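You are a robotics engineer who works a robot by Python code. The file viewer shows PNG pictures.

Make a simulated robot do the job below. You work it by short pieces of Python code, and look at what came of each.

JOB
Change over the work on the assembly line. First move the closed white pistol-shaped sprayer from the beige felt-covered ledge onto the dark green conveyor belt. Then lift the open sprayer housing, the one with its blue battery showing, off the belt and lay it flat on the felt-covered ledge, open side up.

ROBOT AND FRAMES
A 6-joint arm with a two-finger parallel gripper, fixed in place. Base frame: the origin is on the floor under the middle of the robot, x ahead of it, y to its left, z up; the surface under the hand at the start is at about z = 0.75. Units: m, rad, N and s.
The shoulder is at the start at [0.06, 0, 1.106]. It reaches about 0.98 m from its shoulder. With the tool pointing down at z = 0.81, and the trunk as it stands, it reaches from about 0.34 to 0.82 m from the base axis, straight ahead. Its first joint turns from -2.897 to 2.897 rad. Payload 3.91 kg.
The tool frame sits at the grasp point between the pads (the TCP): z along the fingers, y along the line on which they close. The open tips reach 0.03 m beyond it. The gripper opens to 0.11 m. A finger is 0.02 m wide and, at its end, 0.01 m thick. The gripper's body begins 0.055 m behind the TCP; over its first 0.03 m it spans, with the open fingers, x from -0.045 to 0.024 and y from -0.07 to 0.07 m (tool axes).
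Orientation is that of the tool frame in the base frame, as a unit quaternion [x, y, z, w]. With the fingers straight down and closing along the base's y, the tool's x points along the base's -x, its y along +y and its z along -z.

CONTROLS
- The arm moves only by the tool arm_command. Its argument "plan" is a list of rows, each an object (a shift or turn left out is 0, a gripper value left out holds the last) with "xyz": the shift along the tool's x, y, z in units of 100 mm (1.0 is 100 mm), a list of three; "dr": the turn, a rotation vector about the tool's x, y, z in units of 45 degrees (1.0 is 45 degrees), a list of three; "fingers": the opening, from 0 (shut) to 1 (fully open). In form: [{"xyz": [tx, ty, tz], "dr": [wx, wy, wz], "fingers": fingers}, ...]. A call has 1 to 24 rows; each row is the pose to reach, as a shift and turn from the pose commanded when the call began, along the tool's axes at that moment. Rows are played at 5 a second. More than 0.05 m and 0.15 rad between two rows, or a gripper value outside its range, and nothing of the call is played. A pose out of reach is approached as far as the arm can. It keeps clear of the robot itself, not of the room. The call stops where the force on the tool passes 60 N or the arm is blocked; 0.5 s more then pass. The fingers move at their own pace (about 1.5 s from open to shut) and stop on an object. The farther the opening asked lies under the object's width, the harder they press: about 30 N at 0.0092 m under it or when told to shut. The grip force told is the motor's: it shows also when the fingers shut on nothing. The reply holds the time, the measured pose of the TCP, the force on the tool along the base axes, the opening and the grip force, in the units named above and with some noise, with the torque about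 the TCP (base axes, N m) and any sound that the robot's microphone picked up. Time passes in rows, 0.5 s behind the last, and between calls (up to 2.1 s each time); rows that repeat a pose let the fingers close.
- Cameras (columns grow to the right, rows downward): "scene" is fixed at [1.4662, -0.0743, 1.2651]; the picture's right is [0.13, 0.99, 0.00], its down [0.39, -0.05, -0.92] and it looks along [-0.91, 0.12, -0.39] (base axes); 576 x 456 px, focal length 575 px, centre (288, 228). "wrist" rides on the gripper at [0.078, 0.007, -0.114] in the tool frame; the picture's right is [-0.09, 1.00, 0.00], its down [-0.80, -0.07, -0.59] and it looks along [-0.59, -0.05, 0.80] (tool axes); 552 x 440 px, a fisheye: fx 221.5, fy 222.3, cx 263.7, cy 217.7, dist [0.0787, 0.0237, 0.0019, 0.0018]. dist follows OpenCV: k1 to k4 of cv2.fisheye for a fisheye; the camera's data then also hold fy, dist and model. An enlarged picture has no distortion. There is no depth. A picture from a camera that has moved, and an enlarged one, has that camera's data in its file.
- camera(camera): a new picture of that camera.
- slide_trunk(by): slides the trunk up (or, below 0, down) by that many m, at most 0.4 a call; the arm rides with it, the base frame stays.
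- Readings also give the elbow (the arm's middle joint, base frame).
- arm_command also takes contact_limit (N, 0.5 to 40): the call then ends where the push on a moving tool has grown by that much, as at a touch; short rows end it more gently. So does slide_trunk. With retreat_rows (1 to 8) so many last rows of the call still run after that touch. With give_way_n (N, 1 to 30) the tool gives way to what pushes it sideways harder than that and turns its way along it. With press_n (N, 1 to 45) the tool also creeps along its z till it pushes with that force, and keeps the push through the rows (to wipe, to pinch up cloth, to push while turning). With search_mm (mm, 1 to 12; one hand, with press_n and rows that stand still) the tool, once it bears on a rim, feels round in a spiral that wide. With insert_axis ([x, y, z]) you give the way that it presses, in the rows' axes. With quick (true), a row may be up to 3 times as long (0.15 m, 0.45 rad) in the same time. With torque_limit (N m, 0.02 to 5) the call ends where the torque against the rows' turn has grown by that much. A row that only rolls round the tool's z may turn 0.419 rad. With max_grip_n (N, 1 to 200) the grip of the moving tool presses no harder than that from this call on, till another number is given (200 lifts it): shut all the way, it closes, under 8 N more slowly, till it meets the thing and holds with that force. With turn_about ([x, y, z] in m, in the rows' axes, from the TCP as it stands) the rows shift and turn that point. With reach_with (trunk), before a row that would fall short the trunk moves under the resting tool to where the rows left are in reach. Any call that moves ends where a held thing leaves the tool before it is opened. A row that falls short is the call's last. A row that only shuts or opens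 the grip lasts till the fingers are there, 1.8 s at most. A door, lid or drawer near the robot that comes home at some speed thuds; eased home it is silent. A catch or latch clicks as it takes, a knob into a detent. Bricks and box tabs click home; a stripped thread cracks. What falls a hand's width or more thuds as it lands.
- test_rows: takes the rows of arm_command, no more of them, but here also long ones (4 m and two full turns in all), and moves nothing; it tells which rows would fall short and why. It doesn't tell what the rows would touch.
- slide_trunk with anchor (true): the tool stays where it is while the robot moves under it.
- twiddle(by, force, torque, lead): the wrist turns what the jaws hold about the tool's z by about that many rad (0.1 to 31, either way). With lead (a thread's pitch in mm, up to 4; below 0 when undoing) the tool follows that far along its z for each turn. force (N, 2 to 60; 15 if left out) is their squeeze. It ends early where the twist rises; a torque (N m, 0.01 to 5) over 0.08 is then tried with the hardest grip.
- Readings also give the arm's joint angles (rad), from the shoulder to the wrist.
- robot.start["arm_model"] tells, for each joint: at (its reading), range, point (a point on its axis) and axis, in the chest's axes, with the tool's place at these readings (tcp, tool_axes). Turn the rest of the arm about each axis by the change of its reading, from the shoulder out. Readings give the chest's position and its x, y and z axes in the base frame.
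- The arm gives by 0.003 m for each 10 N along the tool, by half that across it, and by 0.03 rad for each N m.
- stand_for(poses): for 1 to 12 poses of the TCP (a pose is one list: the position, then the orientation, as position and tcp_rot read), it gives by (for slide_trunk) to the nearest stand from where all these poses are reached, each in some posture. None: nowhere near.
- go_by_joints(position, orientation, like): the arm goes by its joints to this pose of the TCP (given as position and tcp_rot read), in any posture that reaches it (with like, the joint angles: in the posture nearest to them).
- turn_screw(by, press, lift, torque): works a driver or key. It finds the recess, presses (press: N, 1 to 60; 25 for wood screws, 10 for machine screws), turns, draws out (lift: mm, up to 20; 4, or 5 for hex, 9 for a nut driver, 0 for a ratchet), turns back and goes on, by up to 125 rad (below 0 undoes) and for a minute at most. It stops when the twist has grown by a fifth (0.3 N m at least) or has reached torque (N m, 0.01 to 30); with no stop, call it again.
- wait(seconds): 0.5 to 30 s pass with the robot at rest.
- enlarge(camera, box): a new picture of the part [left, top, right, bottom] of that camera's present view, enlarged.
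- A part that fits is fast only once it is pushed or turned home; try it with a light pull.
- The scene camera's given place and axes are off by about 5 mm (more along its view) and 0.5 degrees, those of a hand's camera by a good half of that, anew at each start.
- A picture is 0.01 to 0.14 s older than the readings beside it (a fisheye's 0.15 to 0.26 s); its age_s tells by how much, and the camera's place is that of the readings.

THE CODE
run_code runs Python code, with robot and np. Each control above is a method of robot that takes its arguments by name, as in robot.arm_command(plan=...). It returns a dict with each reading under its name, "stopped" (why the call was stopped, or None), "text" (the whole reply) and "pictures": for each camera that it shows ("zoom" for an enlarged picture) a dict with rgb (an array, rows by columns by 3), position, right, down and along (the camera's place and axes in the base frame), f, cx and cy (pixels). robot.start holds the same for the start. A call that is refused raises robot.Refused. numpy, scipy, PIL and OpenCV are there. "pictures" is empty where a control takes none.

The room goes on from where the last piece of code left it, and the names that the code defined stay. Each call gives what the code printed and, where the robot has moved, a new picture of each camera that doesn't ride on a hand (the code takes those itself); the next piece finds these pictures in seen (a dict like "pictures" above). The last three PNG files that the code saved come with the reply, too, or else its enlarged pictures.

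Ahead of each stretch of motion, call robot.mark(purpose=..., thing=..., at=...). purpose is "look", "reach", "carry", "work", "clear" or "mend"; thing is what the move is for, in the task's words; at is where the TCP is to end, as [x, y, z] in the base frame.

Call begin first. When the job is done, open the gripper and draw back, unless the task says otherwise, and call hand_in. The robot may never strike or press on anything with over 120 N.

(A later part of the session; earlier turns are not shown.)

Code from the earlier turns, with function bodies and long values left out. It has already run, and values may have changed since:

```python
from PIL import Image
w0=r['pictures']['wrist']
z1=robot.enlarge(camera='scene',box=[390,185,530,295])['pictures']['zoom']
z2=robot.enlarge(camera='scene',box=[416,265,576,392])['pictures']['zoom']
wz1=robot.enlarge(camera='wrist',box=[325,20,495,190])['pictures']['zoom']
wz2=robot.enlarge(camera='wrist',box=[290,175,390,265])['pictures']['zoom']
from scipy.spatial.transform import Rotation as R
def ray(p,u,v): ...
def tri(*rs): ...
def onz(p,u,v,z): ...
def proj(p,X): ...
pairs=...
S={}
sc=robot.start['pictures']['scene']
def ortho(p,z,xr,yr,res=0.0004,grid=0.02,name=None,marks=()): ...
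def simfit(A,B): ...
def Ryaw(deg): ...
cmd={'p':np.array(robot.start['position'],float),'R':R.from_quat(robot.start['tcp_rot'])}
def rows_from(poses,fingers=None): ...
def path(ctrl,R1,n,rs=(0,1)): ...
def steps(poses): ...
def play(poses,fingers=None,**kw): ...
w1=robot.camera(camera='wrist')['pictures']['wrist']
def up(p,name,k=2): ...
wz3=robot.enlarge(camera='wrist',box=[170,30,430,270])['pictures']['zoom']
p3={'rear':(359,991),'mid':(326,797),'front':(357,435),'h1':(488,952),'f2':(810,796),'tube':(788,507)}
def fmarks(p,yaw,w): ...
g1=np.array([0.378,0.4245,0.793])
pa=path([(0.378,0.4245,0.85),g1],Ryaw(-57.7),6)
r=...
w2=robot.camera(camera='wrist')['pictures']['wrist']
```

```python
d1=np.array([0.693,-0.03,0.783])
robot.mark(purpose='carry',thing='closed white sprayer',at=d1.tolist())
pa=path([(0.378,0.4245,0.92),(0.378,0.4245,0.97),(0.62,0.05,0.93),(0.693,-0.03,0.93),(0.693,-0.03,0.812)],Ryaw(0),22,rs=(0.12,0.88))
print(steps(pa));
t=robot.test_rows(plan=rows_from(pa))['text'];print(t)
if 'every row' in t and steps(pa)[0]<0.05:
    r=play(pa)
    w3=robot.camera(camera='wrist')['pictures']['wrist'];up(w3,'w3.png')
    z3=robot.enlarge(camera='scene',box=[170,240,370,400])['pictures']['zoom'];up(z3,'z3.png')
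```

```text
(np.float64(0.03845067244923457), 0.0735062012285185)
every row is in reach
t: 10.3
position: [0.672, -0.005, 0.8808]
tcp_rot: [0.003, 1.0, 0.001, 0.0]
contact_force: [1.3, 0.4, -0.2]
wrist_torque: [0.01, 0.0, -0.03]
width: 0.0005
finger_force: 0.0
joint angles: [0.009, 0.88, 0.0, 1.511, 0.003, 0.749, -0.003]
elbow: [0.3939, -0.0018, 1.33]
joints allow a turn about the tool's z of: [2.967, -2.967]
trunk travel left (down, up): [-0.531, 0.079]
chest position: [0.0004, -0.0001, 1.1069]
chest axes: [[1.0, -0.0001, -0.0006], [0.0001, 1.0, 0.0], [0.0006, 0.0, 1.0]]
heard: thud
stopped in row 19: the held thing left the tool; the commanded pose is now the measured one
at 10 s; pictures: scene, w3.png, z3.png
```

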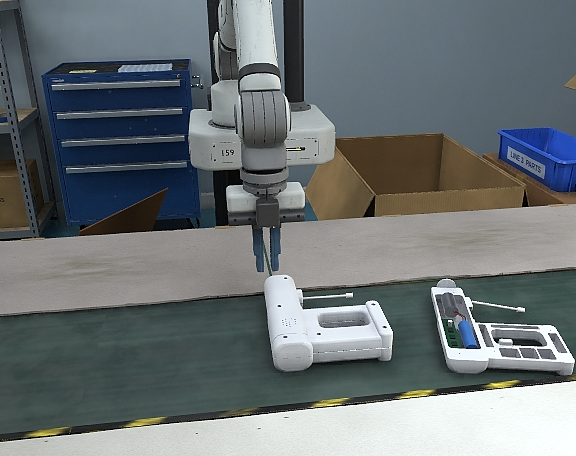

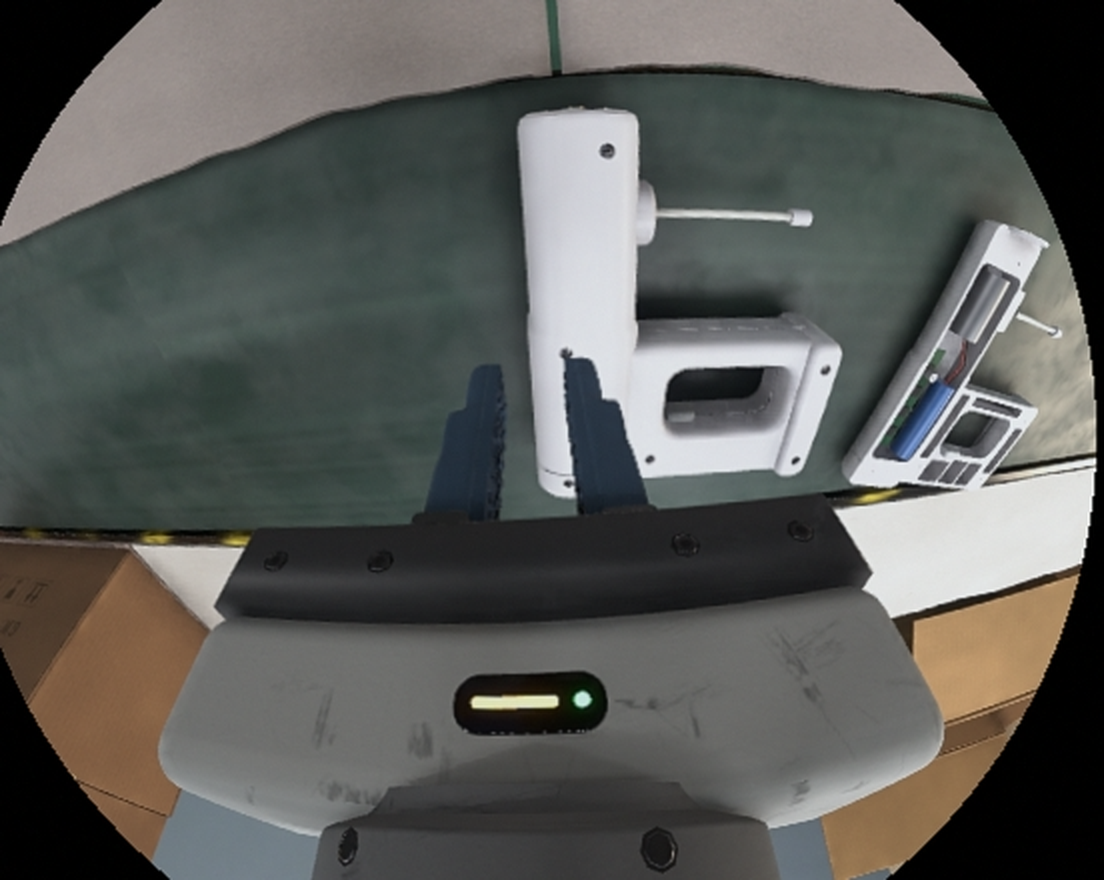

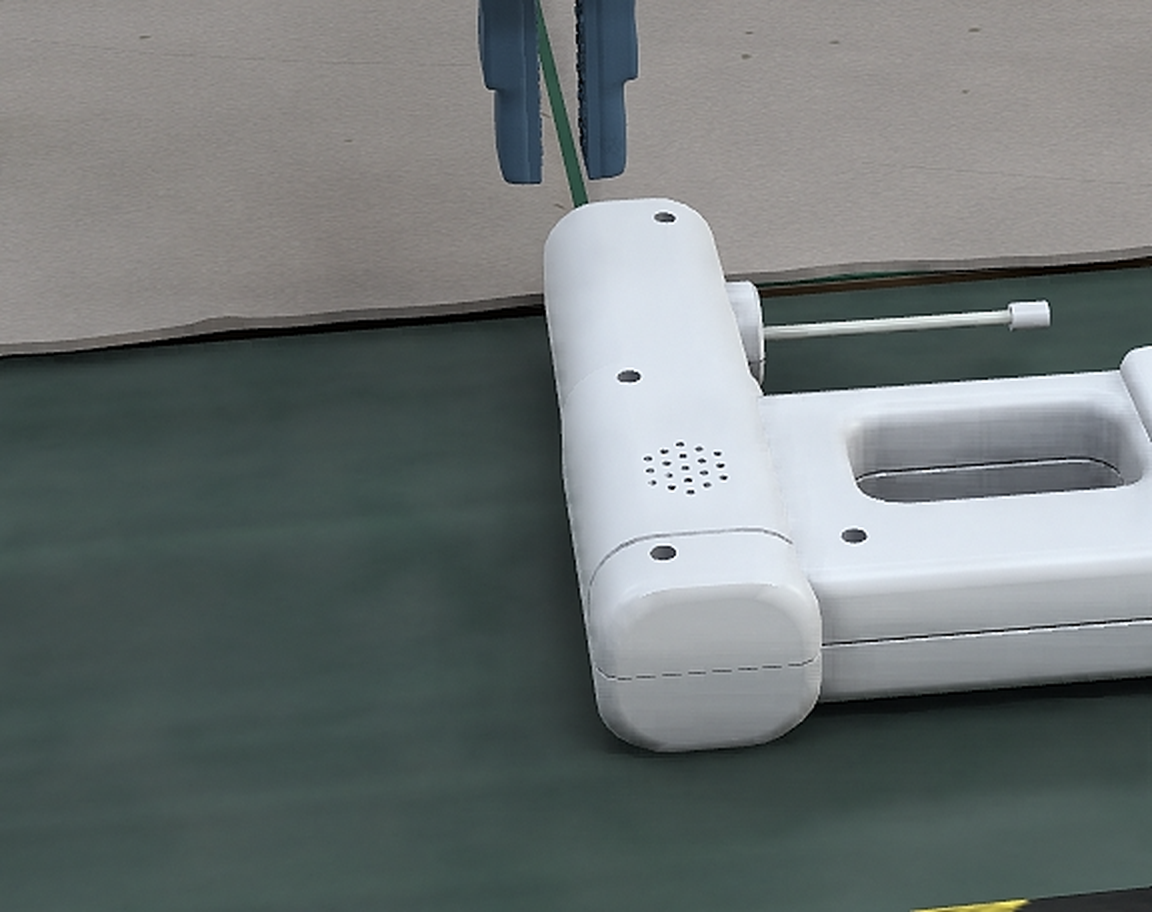

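```python
w3=robot.camera(camera='wrist')['pictures']['wrist']
wz4=robot.enlarge(camera='wrist',box=[240,30,440,260])['pictures']['zoom'];up(wz4,'wz4.png')
z4=robot.enlarge(camera='scene',box=[250,262,406,386])['pictures']['zoom'];up(z4,'z4.png')
z5=robot.enlarge(camera='scene',box=[416,265,576,392])['pictures']['zoom'];up(z5,'z5.png')
print(np.abs(z5['rgb'].astype(float)-z2['rgb'])[60:].mean())
```

```text
10.762823547979798
at 10 s; pictures: wz4.png, z4.png, z5.png
```

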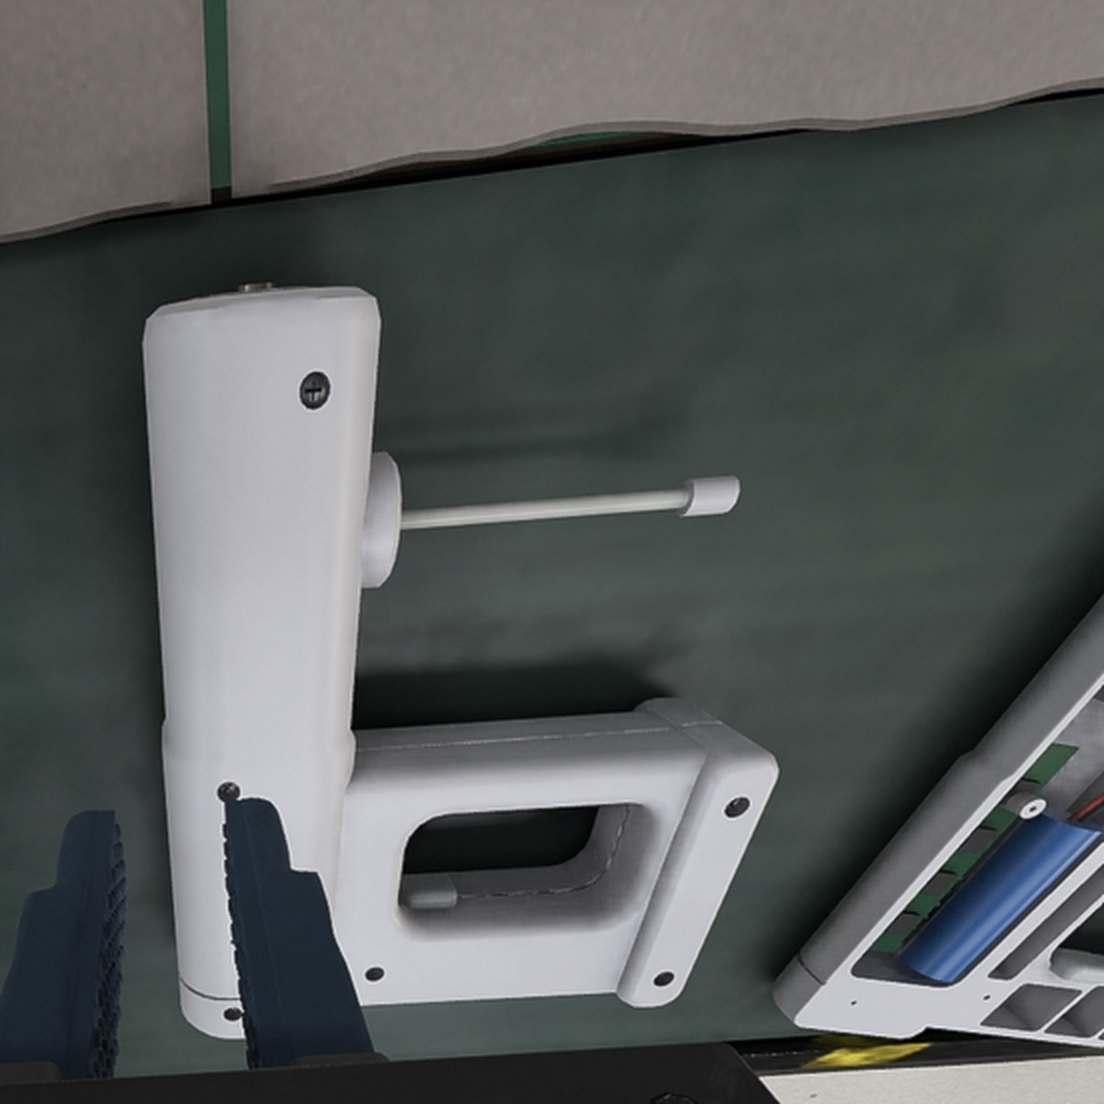

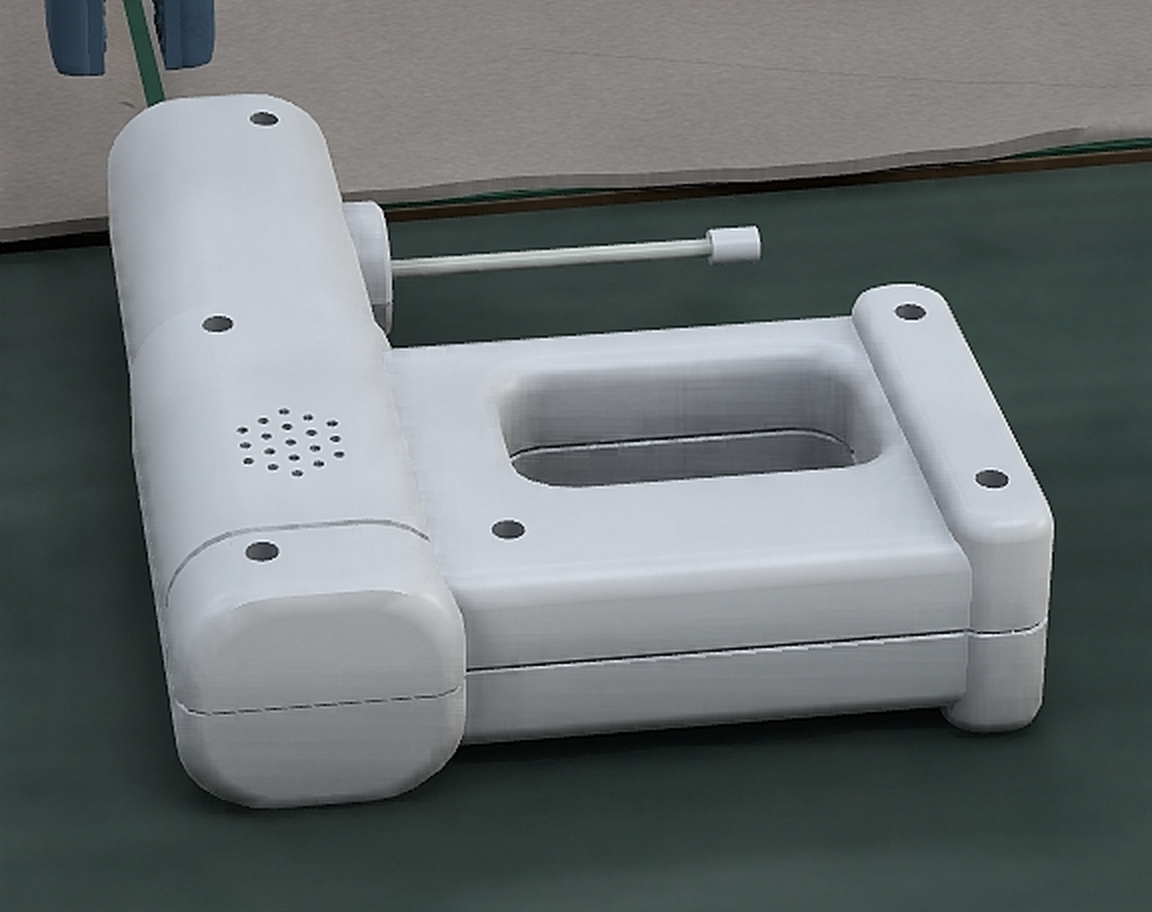

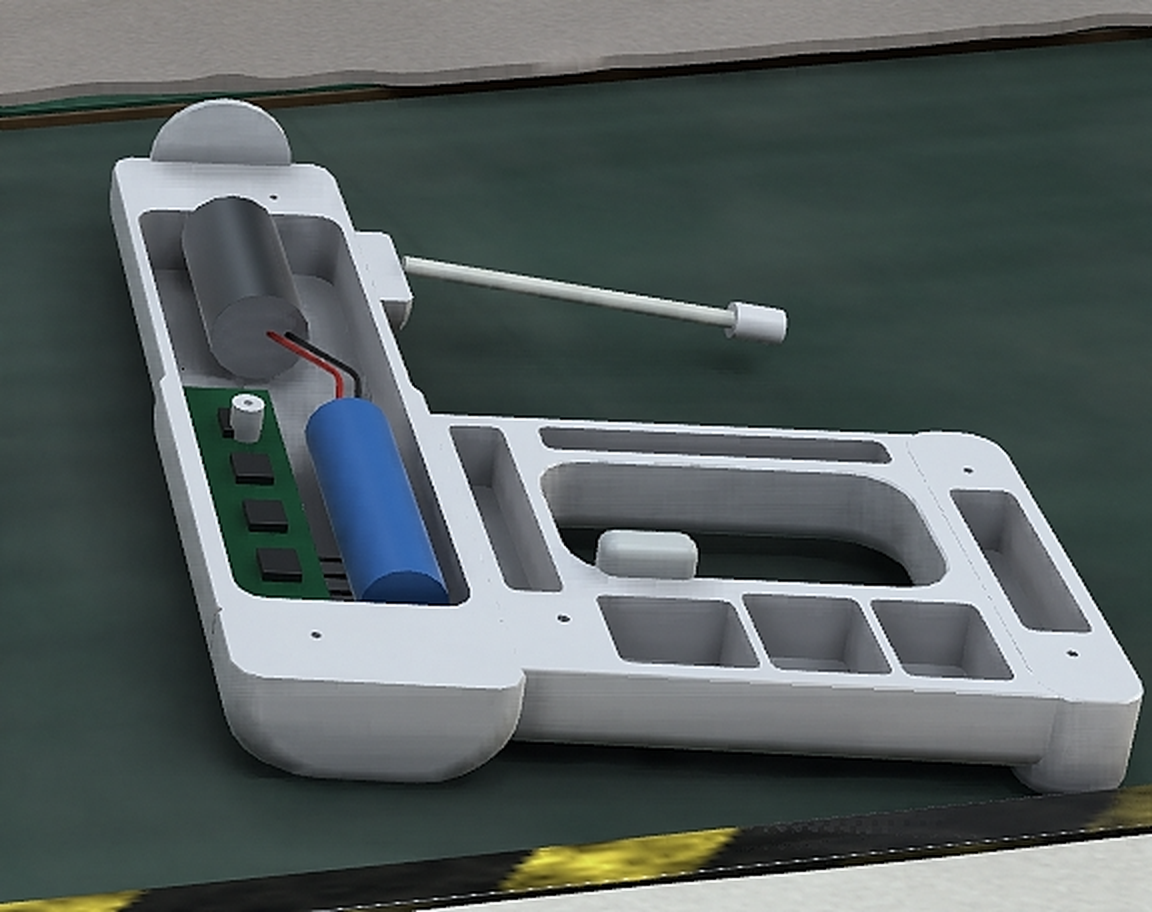

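```python
from scipy.optimize import least_squares
obs={}
def add(n,p,uv,cam,k=2): obs.setdefault(n,[]).append((p,np.array(uv,float)/k,cam))
for k,(a,b) in pairs.items():
    if k=='tube': continue
    add('A'+k,z1,a,'s');add('A'+k,wz1,b,'w')
    if k in p3: add('A'+k,wz3,p3[k],'w')
add('spot',z1,(197,269),'s');add('spot',wz1,(391,406),'w');add('spot',wz3,(7,607),'w');add('spot',w2,(242,349),'w')
add('spot2',wz1,(378,577),'w');add('spot2',wz3,(177,641),'w');add('spot2',w2,(367,368),'w')
add('spot3',z1,(1022,209),'s');add('spot3',wz1,(1027,302),'w')
add('tapen',sc,(274,292),'s',1);add('tapen',w0,(398,356),'w');add('tapen',wz4,(221,187),'w')
for k,(a,b) in {'front':((263,119),(314,390)),'mid':((217,324),(228,791)),'rear':((261,551),(233,1015)),'h1':((508,530),(374,974)),'f1':((991,479),(664,979)),'f2':((909,312),(736,806))}.items():
    add('B'+k,z4,a,'s');add('B'+k,wz4,b,'w')
add('Hfront',z5,(273,197),'s');add('Hfront',wz2,(564,442),'w')
add('Hknob',z5,(248,402),'s');add('Hknob',wz2,(337,751),'w');add('Hknob',wz4,(1032,807),'w')
add('Hrear',z5,(316,635),'s');add('Hrear',wz4,(854,1001),'w')
add('Hh1',z5,(563,619),'s');add('Hh1',wz4,(987,997),'w')
def corr(p,c):
    M=np.stack([p['right'],p['down'],p['along']],1);M2=M@R.from_rotvec(c[3:]).as_matrix()
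    q=dict(p);q['position']=np.array(p['position'])+M@c[:3];q['right'],q['down'],q['along']=M2.T;return q
def BA():
    names=list(obs);X0=np.array([tri(*[ray(p,*uv) for p,uv,c in obs[n]])[0] for n in names])
    def res(v):
        cs={'s':v[:6],'w':v[6:12]};X=v[12:].reshape(-1,3);o=[v[:3]/[.005,.005,.008],v[3:6]/.009,v[6:9]/.003,v[9:12]/.005]
        for n,x in zip(names,X):
            for p,uv,c in obs[n]:
                oo,d=ray(corr(p,cs[c]),*uv);o.append(np.cross(x-oo,d)/0.0006)
        return np.concatenate(o)
    s=least_squares(res,np.r_[np.zeros(12),X0.ravel()])
    print(s.x[:6],s.x[6:12],s.cost)
    return s.x[:6],s.x[6:12],dict(zip(names,s.x[12:].reshape(-1,3)))
cS,cW,PX=BA()
for n in PX: print(n,PX[n])
zr=np.mean([PX[n][2] for n in('Hfront','Hrear','Hh1')])
ortho(corr(z5,cS),zr,(0.6,0.88),(0.22,0.46),res=0.0003,grid=0.02,name='o2.png');
ortho(corr(w3,cW),0.77,(0.5,0.9),(-0.06,0.36),res=0.0005,grid=0.02,name='o3.png');
```

```text
[-0.0034  0.003   0.0043  0.0045  0.0038  0.0159] [-0.0011 -0.0013 -0.0025  0.0035 -0.0032  0.0026] 7.238537728122797
Arear [0.4276 0.3235 0.8072]
Amid [0.3807 0.3955 0.8074]
Afront [0.3477 0.4836 0.8067]
Ah1 [0.4642 0.3589 0.8014]
Af1 [0.5475 0.4078 0.8072]
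Af2 [0.5125 0.4624 0.8073]
spot [0.2666 0.3841 0.7552]
spot2 [0.3203 0.3988 0.755 ]
spot3 [0.2633 0.6351 0.7552]
tapen [0.5584 0.0198 0.7514]
Bfront [0.5973 0.0353 0.7981]
Bmid [0.6883 0.0128 0.7985]
Brear [0.7745 0.0105 0.7986]
Bh1 [0.7659 0.0607 0.7923]
Bf1 [0.7725 0.1569 0.7984]
Bf2 [0.7075 0.1586 0.7985]
Hfront [0.6486 0.318  0.7726]
Hknob [0.733  0.2765 0.7721]
Hrear [0.8162 0.256  0.7717]
Hh1 [0.8189 0.3067 0.7718]
at 10 s; pictures: o2.png, o3.png
```

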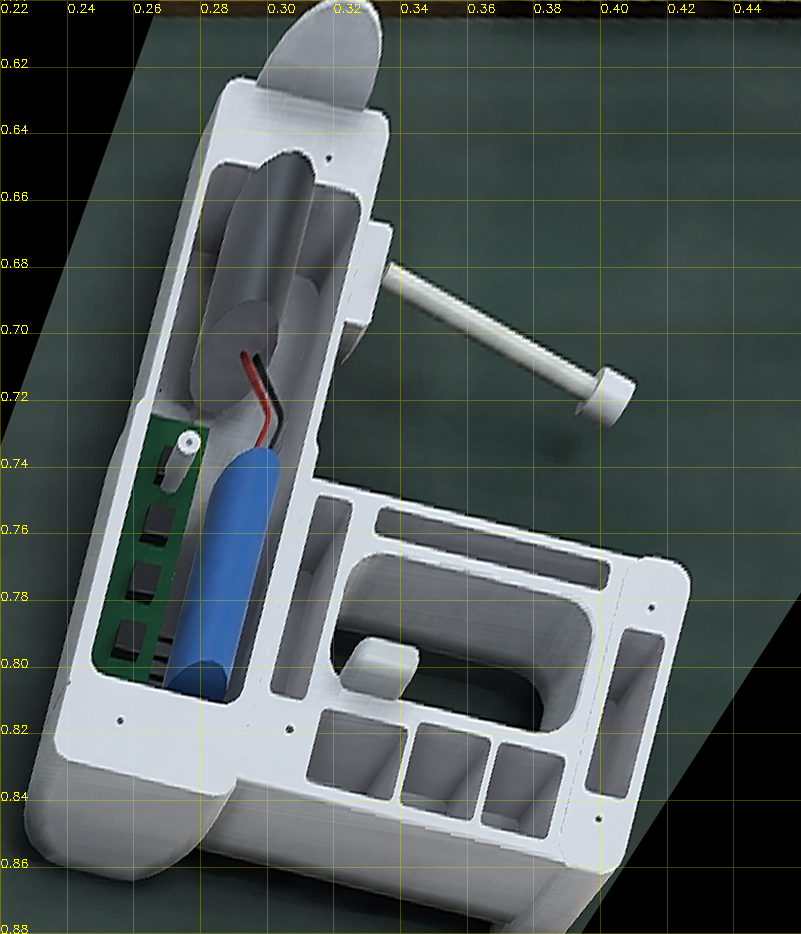

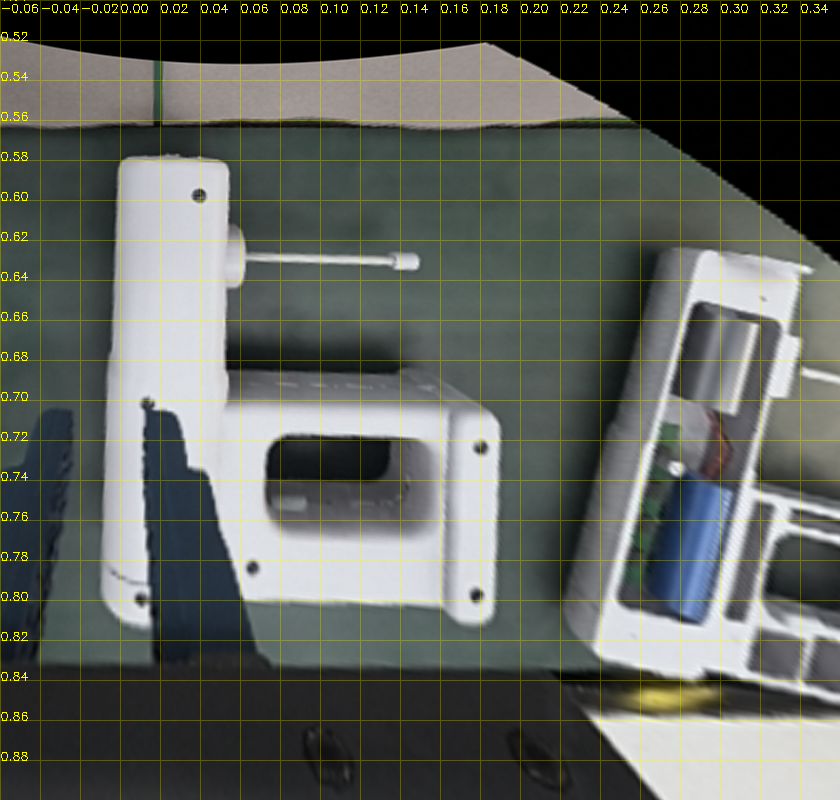

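```python
o,d=ray(corr(z4,cS),85/2,75/2);print('tip',o+d*(0.68-o[0])/d[0])
yawH=-14.1;RH=Ryaw(yawH);ex=RH.apply([1,0,0]);ey=RH.apply([0,1,0])
corner=np.array([0.7434,0.3139,0.779])
g2=corner-ey*0.0286+ex*0.0135;print(g2)
robot.mark(purpose='reach',thing='open sprayer housing',at=g2.tolist())
pa=path([(0.69,0.15,0.89),(g2[0],g2[1],0.905),(g2[0],g2[1],0.825)],RH,11,rs=(0,0.9))
print(steps(pa),[p for p,_ in pa])
r=play(pa,np.minimum(0.76,np.linspace(0.15,1.2,11)))
w4=robot.camera(camera='wrist')['pictures']['wrist'];up(w4,'w4.png')
wz5=robot.enlarge(camera='wrist',box=[180,40,430,270])['pictures']['zoom'];up(wz5,'wz5.png')
z6=robot.enlarge(camera='scene',box=[400,230,576,385])['pictures']['zoom'];up(z6,'z6.png')
```

```text
tip [ 0.68   -0.0126  0.8558]
[0.7233 0.2895 0.779 ]
(np.float64(0.036464235202925493), 0.02946317561362718) [array([0.6732, 0.0052, 0.8814]), array([0.6767, 0.0325, 0.8831]), array([0.6817, 0.0681, 0.8853]), array([0.6872, 0.1041, 0.8871]), array([0.6933, 0.1401, 0.8882]), array([0.6998, 0.176 , 0.8879]), array([0.7066, 0.2116, 0.8851]), array([0.7138, 0.2465, 0.8774]), array([0.7204, 0.2767, 0.8595]), array([0.7231, 0.2886, 0.8352]), array([0.7233, 0.2895, 0.825 ])]
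t: 13.1
position: [0.7244, 0.2903, 0.8261]
tcp_rot: [0.121, 0.993, -0.001, 0.0]
contact_force: [-0.9, -0.4, -0.6]
wrist_torque: [-0.03, 0.02, 0.0]
width: 0.0839
finger_force: 0.0
joint angles: [-0.412, 1.25, 0.0, 0.88, -0.003, 1.012, 0.656]
elbow: [0.4192, 0.1568, 1.1965]
joints allow a turn about the tool's z of: [2.269, -3.665]
trunk travel left (down, up): [-0.531, 0.079]
chest position: [0.0, 0.0, 1.107]
chest axes: [[1.0, -0.0001, -0.0002], [0.0001, 1.0, -0.0001], [0.0002, 0.0001, 1.0]]
at 13 s; pictures: scene, w4.png, wz5.png, z6.png
```

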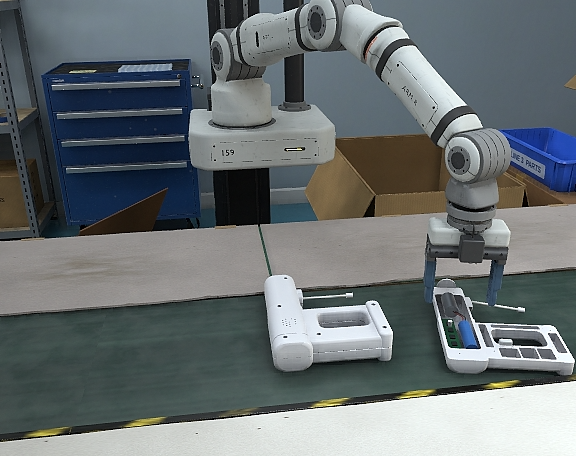

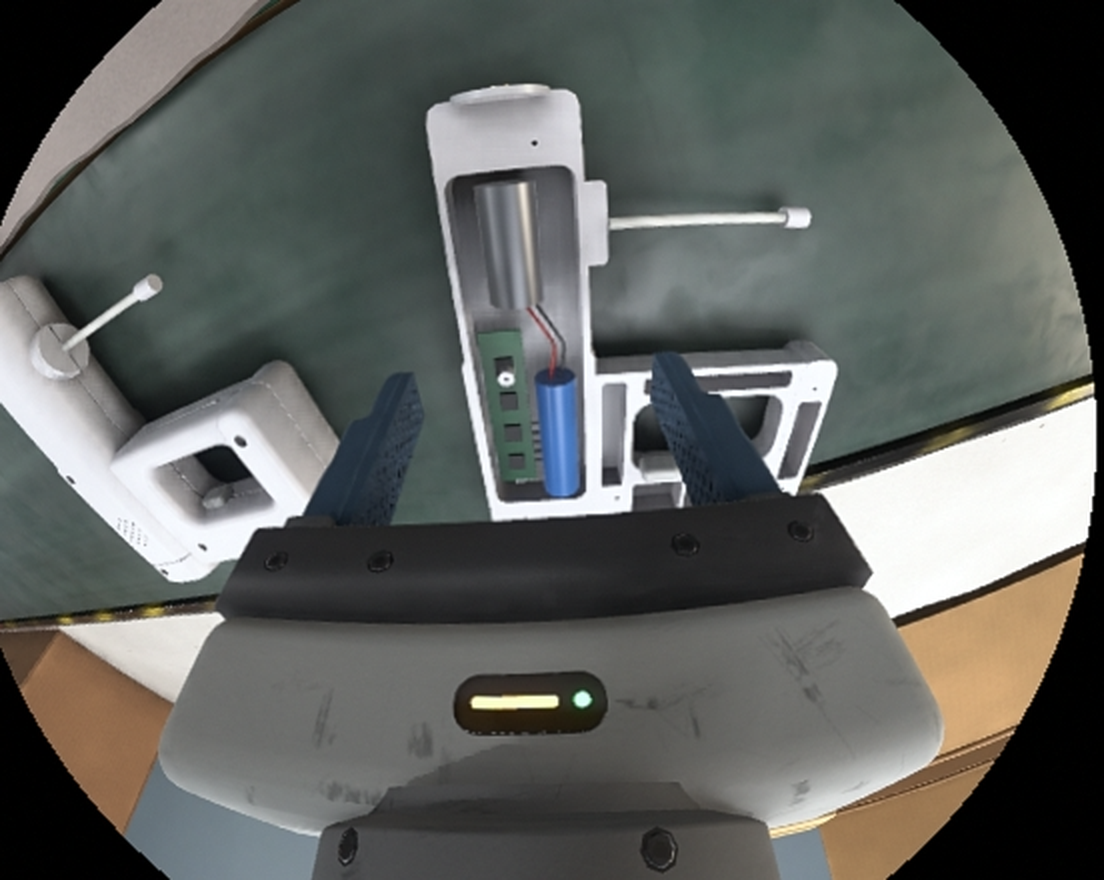

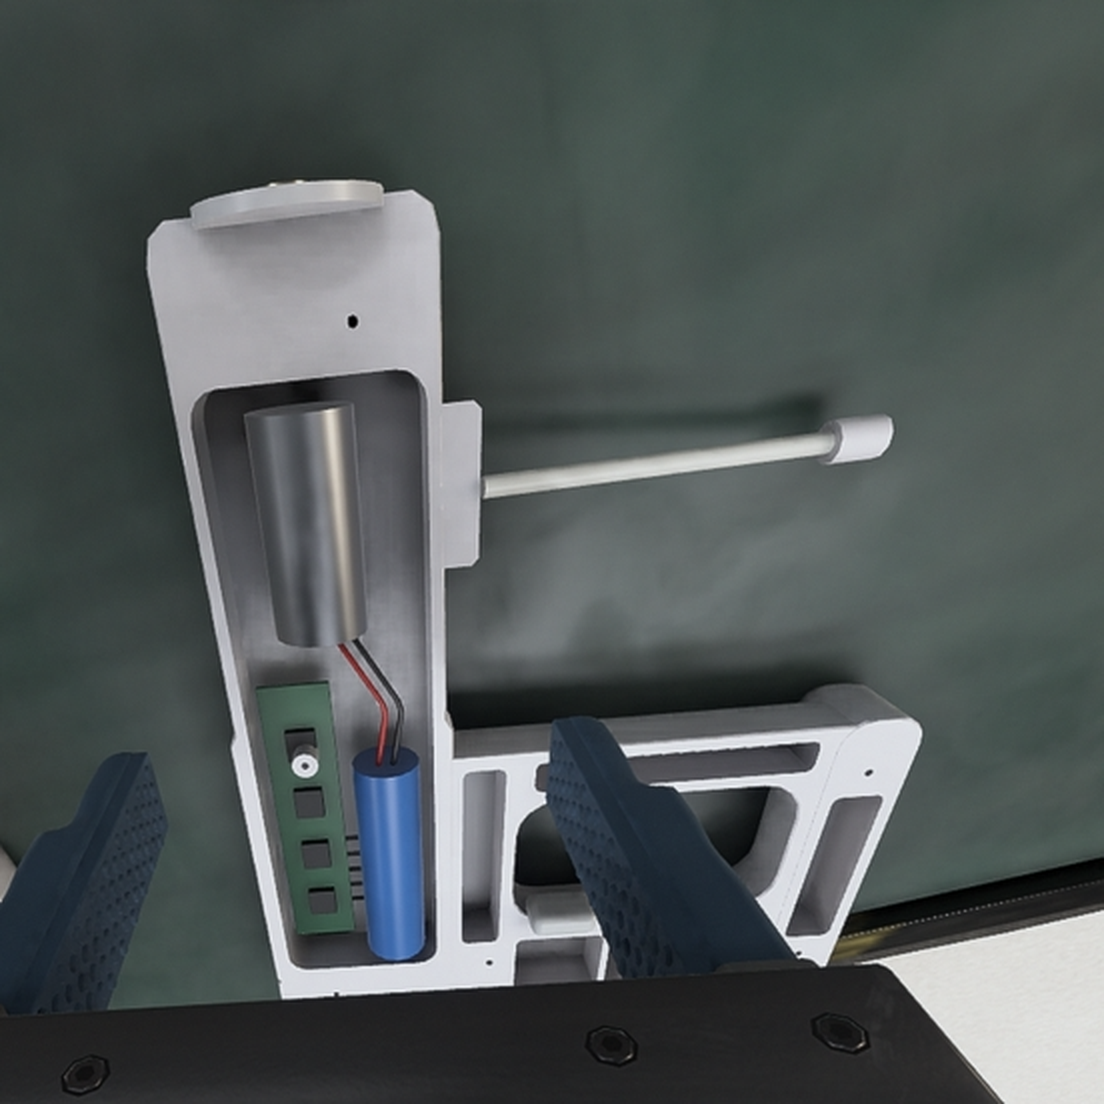

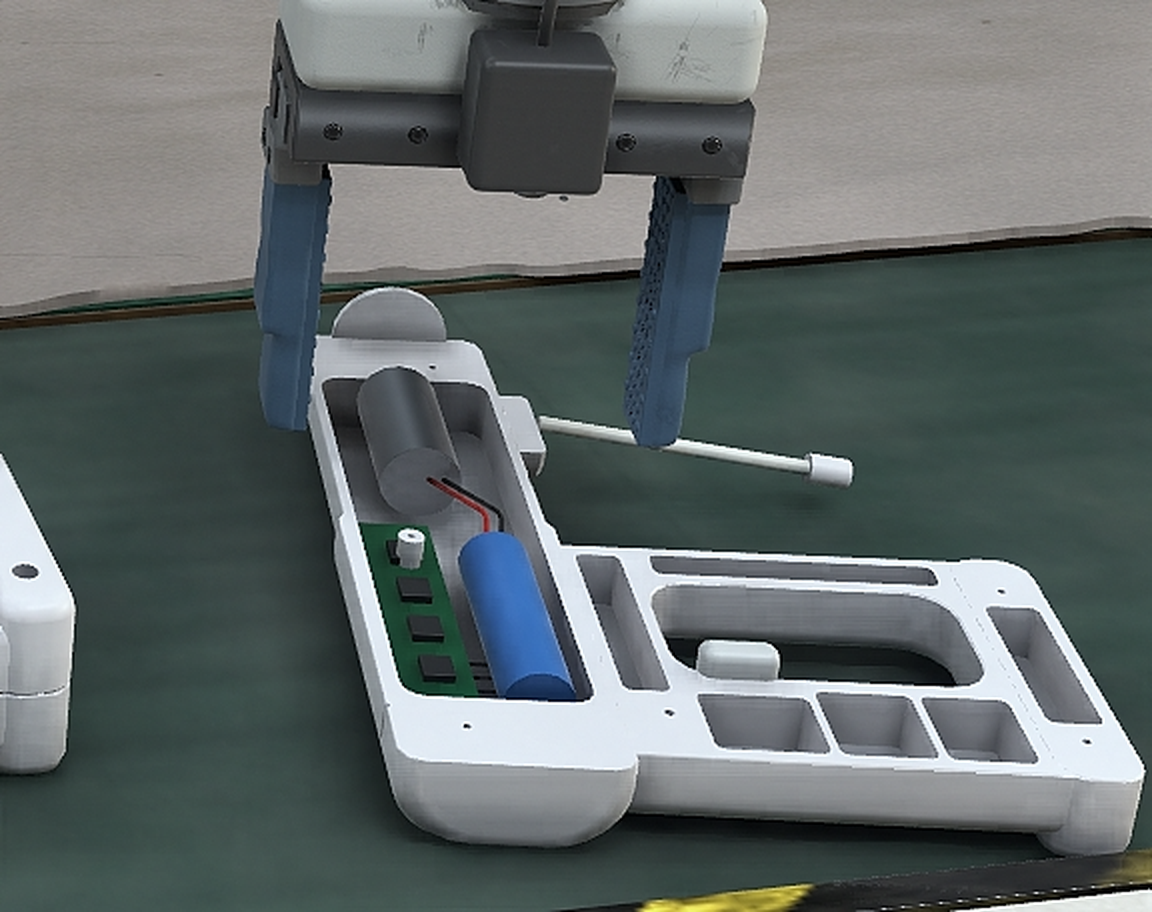

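```python
add('Hfront',wz5,(352,321),'w');add('Hknob',wz5,(305,766),'w');add('Hh1',wz5,(489,963),'w')
add('Hf2',wz5,(868,773),'w');add('Hf2',z5,(967,470),'s')
add('Hcorner',wz5,(453,758),'w');add('Hcorner',z5,(430,413),'s')
cS,cW,PX=BA()
for n in PX: print(n,PX[n])
a=corr(z6,cS);b=corr(wz5,cW)
tcp=np.array(r['position']);Rm=R.from_quat(r['tcp_rot'])
def onplane(p,u,v,p0,n):
    o,d=ray(p,u/2,v/2);return o+d*((p0-o)@n)/(d@n)
eyy=Rm.apply([0,1,0])
for nm,p,uv,s in [('sc R tip near',a,(638,443),1),('sc R tip far',a,(626,410),1),('sc L tip near',a,(307,429),-1),('w R tip near',b,(552,722),1),('w R tip far',b,(548,792),1),('w L near',b,(147,753),-1),('w L far',b,(168,822),-1),('w R side far',b,(620,975),1)]:
    x=onplane(p,*uv,tcp+s*eyy*0.042,eyy);print(nm,x,Rm.inv().apply(x-tcp))
print('corner in tool',Rm.inv().apply(PX['Hcorner']-tcp))
zr=np.mean([PX[n][2] for n in('Hfront','Hrear','Hh1','Hf2')])
for uv in [(215,650),(445,650),(233,737),(452,725),(453,758),(545,753),(820,733)]:
    print(uv,Rm.inv().apply(onz(b,uv[0]/2,uv[1]/2,zr)-tcp))
z7=robot.enlarge(camera='scene',box=[416,245,512,321])['pictures']['zoom'];up(z7,'z7.png')
```

```text
[-0.0042  0.0028  0.0047  0.0039  0.0045  0.0137] [-0.0011 -0.0008 -0.0021  0.0043 -0.0027  0.0024] 9.745863447860055
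Arear [0.4278 0.3235 0.8075]
Amid [0.381  0.3953 0.8078]
Afront [0.3481 0.4833 0.8074]
Ah1 [0.4644 0.3588 0.8017]
Af1 [0.5475 0.4077 0.8077]
Af2 [0.5125 0.4622 0.8078]
spot [0.2672 0.384  0.7556]
spot2 [0.3207 0.3987 0.7555]
spot3 [0.2636 0.6348 0.756 ]
tapen [0.5589 0.02   0.7512]
Bfront [0.5979 0.0353 0.798 ]
Bmid [0.6888 0.0129 0.7985]
Brear [0.7748 0.0107 0.7986]
Bh1 [0.7662 0.0608 0.7924]
Bf1 [0.7727 0.1569 0.7987]
Bf2 [0.7078 0.1586 0.7987]
Hfront [0.648  0.3181 0.773 ]
Hknob [0.733  0.2765 0.7724]
Hrear [0.8162 0.256  0.772 ]
Hh1 [0.8191 0.3067 0.7724]
Hf2 [0.7826 0.4154 0.7731]
Hcorner [0.7432 0.3137 0.7725]
sc R tip near [0.7515 0.3268 0.807 ] [-0.0176  0.042   0.019 ]
sc R tip far [0.7369 0.3304 0.8081] [-0.0025  0.042   0.0179]
sc L tip near [0.7309 0.2454 0.8068] [-0.0171 -0.042   0.0194]
w R tip near [0.7204 0.3345 0.8102] [0.0145 0.042  0.0158]
w R tip far [0.735  0.3309 0.8118] [-0.0006  0.042   0.0142]
w L near [0.704  0.252  0.8015] [ 0.0106 -0.042   0.0247]
w L far [0.7222 0.2475 0.8003] [-0.0081 -0.042   0.0259]
w R side far [0.7381 0.3302 0.8612] [-0.0038  0.042  -0.0352]
corner in tool [-0.0126  0.0274  0.0536]
(215, 650) [ 0.0216 -0.029   0.0535]
(445, 650) [0.0166 0.0254 0.0534]
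(233, 737) [-0.0014 -0.0288  0.0535]
(452, 725) [-0.0031  0.0271  0.0534]
(453, 758) [-0.0126  0.0273  0.0534]
(545, 753) [-0.0132  0.0511  0.0534]
(820, 733) [-0.0138  0.1204  0.0532]
at 13 s; pictures: z7.png
```

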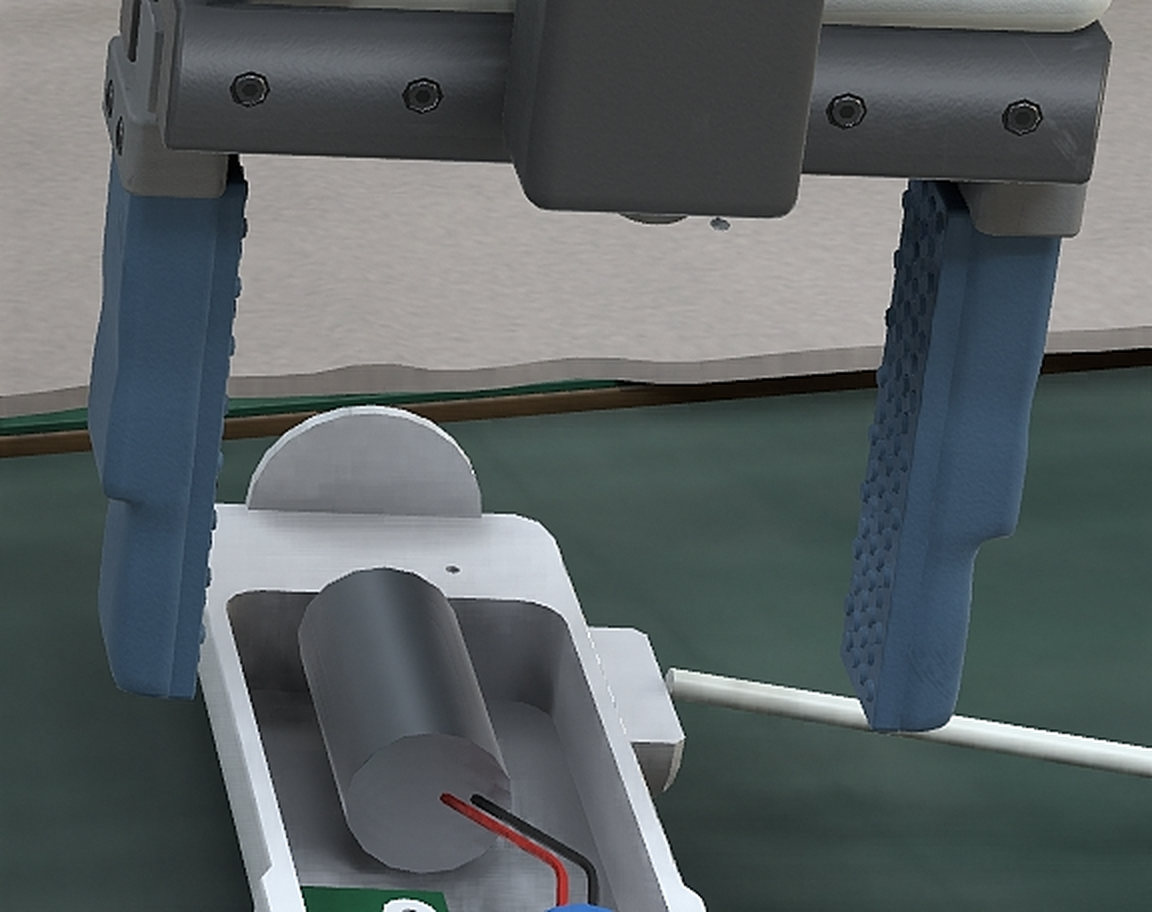

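```python
a7=corr(z7,cS)
for nm,u,v in [('R-',(873,729),(548,792)),('R+',(841,655),(552,722)),('L-',(194,697),(168,822))]:
    x,e=tri(ray(a7,u[0]/2,u[1]/2),ray(b,v[0]/2,v[1]/2));print(nm,x,Rm.inv().apply(x-tcp),np.array(e))
exx=Rm.apply([1,0,0])
rear=onz(corr(z5,cS),380/2,684/2,zr);print('rear rim',rear,'bottom',onplane(corr(z5,cS),375,781,rear+exx*0.003,exx))
rear=onz(corr(z5,cS),1095/2,701/2,zr);print('foot rim',rear,'bottom',onplane(corr(z5,cS),1080,793,rear+exx*0.003,exx))
print(cmd['p'],tcp)
```

```text
R- [0.7427 0.3322 0.8005] [-0.0077  0.0451  0.0255] [0. 0.]
R+ [0.7254 0.3359 0.8012] [0.0099 0.0445 0.0248] [0.0001 0.0001]
L- [0.7219 0.2485 0.8012] [-0.0076 -0.0412  0.025 ] [0.0005 0.0005]
rear rim [0.834  0.2615 0.7726] bottom [0.8316 0.2645 0.7475]
foot rim [0.8606 0.395  0.7726] bottom [0.8582 0.398  0.7488]
[0.7233 0.2895 0.825 ] [0.7244 0.2903 0.8261]
at 13 s; pictures: none, as the robot has not moved
```

```python
g2=cmd['p']-0.0013*ey-0.001*ex;g2[2]=0.7745
robot.mark(purpose='reach',thing='open sprayer housing',at=g2.tolist())
pa=path([g2+[0,0,0.03],g2],RH,6)
r=play(pa,0.76,contact_limit=6)
if not r['stopped']:
    r=play([(g2,RH)],0.0)
w5=robot.camera(camera='wrist')['pictures']['wrist'];up(w5,'w5.png')
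z8=robot.enlarge(camera='scene',box=[400,230,576,385])['pictures']['zoom'];up(z8,'z8.png')
```

```text
t: 15.4
position: [0.724, 0.2876, 0.7752]
tcp_rot: [0.121, 0.993, -0.001, 0.0]
contact_force: [1.3, 0.0, 0.5]
wrist_torque: [0.0, 0.01, 0.03]
width: 0.0839
finger_force: 0.0
joint angles: [-0.408, 1.342, 0.0, 0.834, -0.003, 0.967, 0.653]
elbow: [0.4258, 0.1569, 1.1612]
joints allow a turn about the tool's z of: [2.269, -3.665]
trunk travel left (down, up): [-0.531, 0.079]
chest position: [0.0001, -0.0001, 1.107]
chest axes: [[1.0, -0.0001, -0.0003], [0.0001, 1.0, 0.0], [0.0003, 0.0, 1.0]]
t: 16.7
position: [0.724, 0.2877, 0.7753]
tcp_rot: [0.123, 0.992, -0.001, 0.0]
contact_force: [-1.3, 0.4, 2.2]
mean force: [-0.07, -0.24, 0.17]
wrist_torque: [0.31, -0.05, 0.26]
width: 0.0544
finger_force: 29.5
joint angles: [-0.408, 1.344, 0.0, 0.833, -0.003, 0.969, 0.656]
elbow: [0.4251, 0.1602, 1.1599]
joints allow a turn about the tool's z of: [2.269, -3.665]
trunk travel left (down, up): [-0.531, 0.079]
chest position: [0.0, -0.0001, 1.107]
chest axes: [[1.0, -0.0001, -0.0002], [0.0001, 1.0, 0.0], [0.0002, 0.0, 1.0]]
at 17 s; pictures: scene, w5.png, z8.png
```

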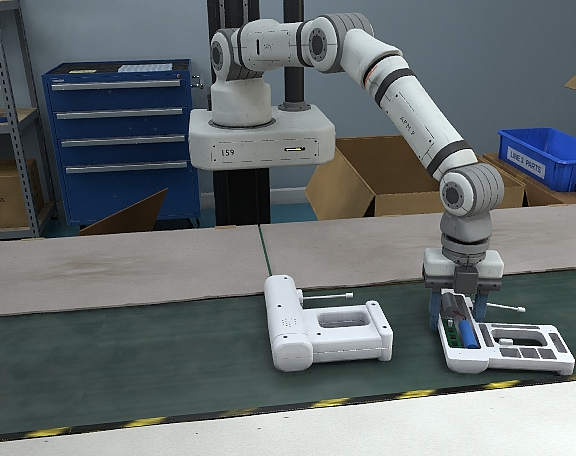

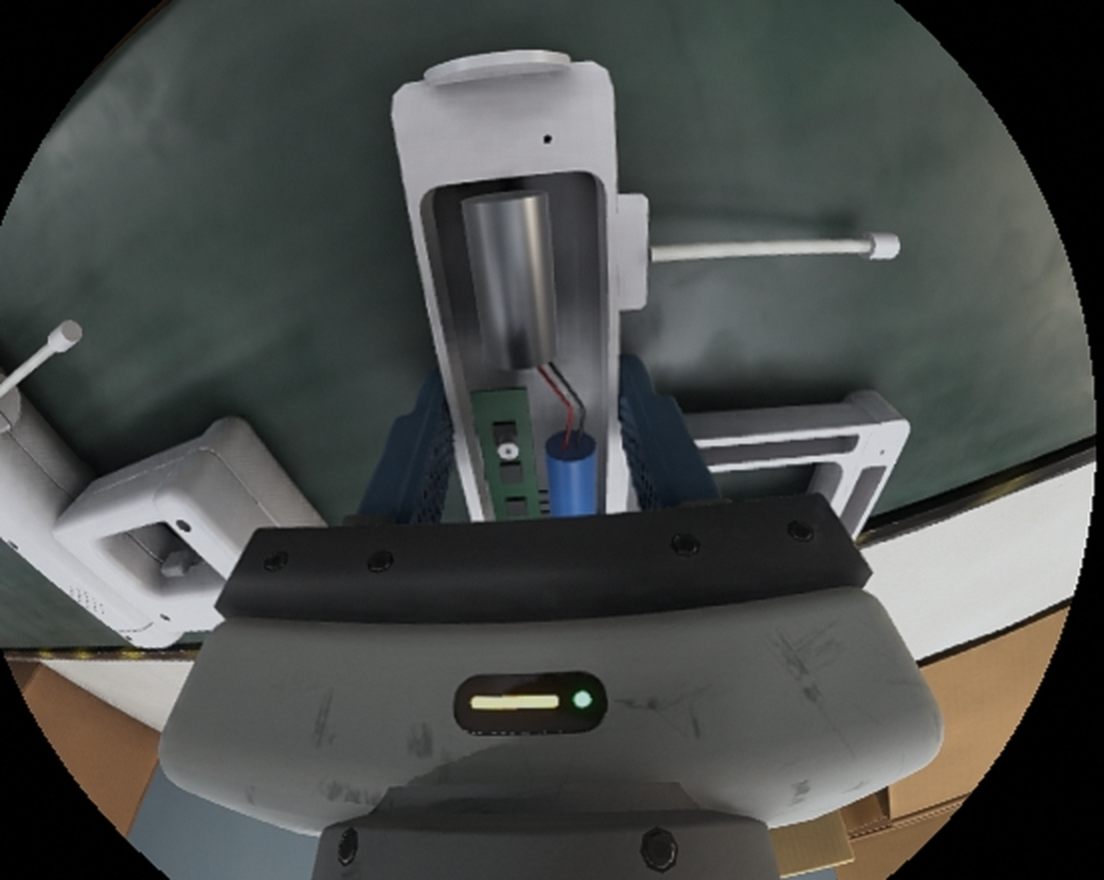

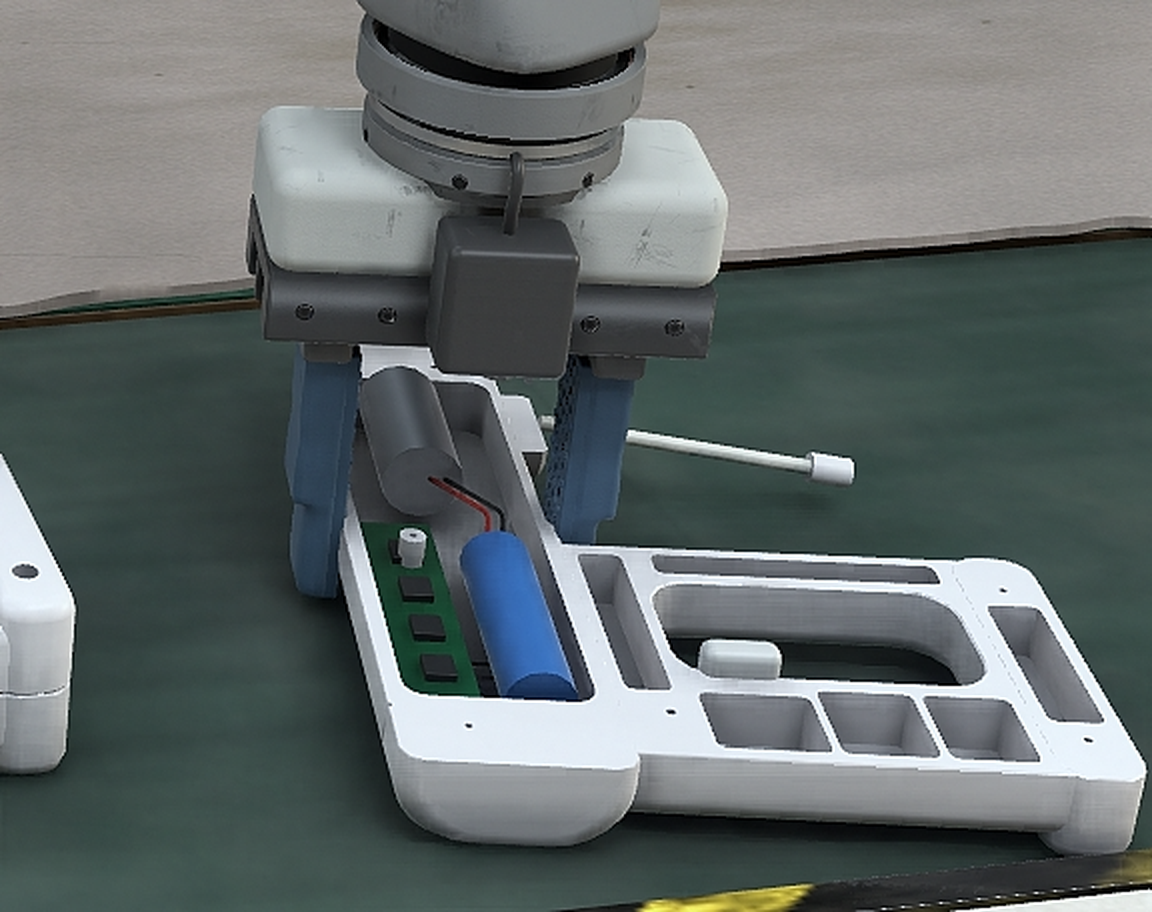

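```python
d2=np.array([0.395,0.25,0.7835])
robot.mark(purpose='carry',thing='open sprayer housing',at=d2.tolist())
pa=path([g2+[0,0,0.03],g2+[-0.008,0,0.04]],RH,5)
r=play(pa)
w6=robot.camera(camera='wrist')['pictures']['wrist'];up(w6,'w6.png')
z9=robot.enlarge(camera='scene',box=[400,230,576,385])['pictures']['zoom'];up(z9,'z9.png')
```

```text
t: 18.1
position: [0.7168, 0.2871, 0.8151]
tcp_rot: [0.124, 0.992, -0.002, -0.001]
contact_force: [-0.1, -0.2, -2.0]
wrist_torque: [-0.07, 0.08, 0.0]
width: 0.0544
finger_force: 29.9
joint angles: [-0.412, 1.244, 0.0, 0.927, -0.003, 0.974, 0.661]
elbow: [0.4172, 0.1602, 1.1997]
joints allow a turn about the tool's z of: [2.269, -3.665]
trunk travel left (down, up): [-0.531, 0.079]
chest position: [0.0001, 0.0, 1.1069]
chest axes: [[1.0, 0.0, -0.0003], [0.0, 1.0, -0.0001], [0.0003, 0.0001, 1.0]]
at 18 s; pictures: scene, w6.png, z9.png
```

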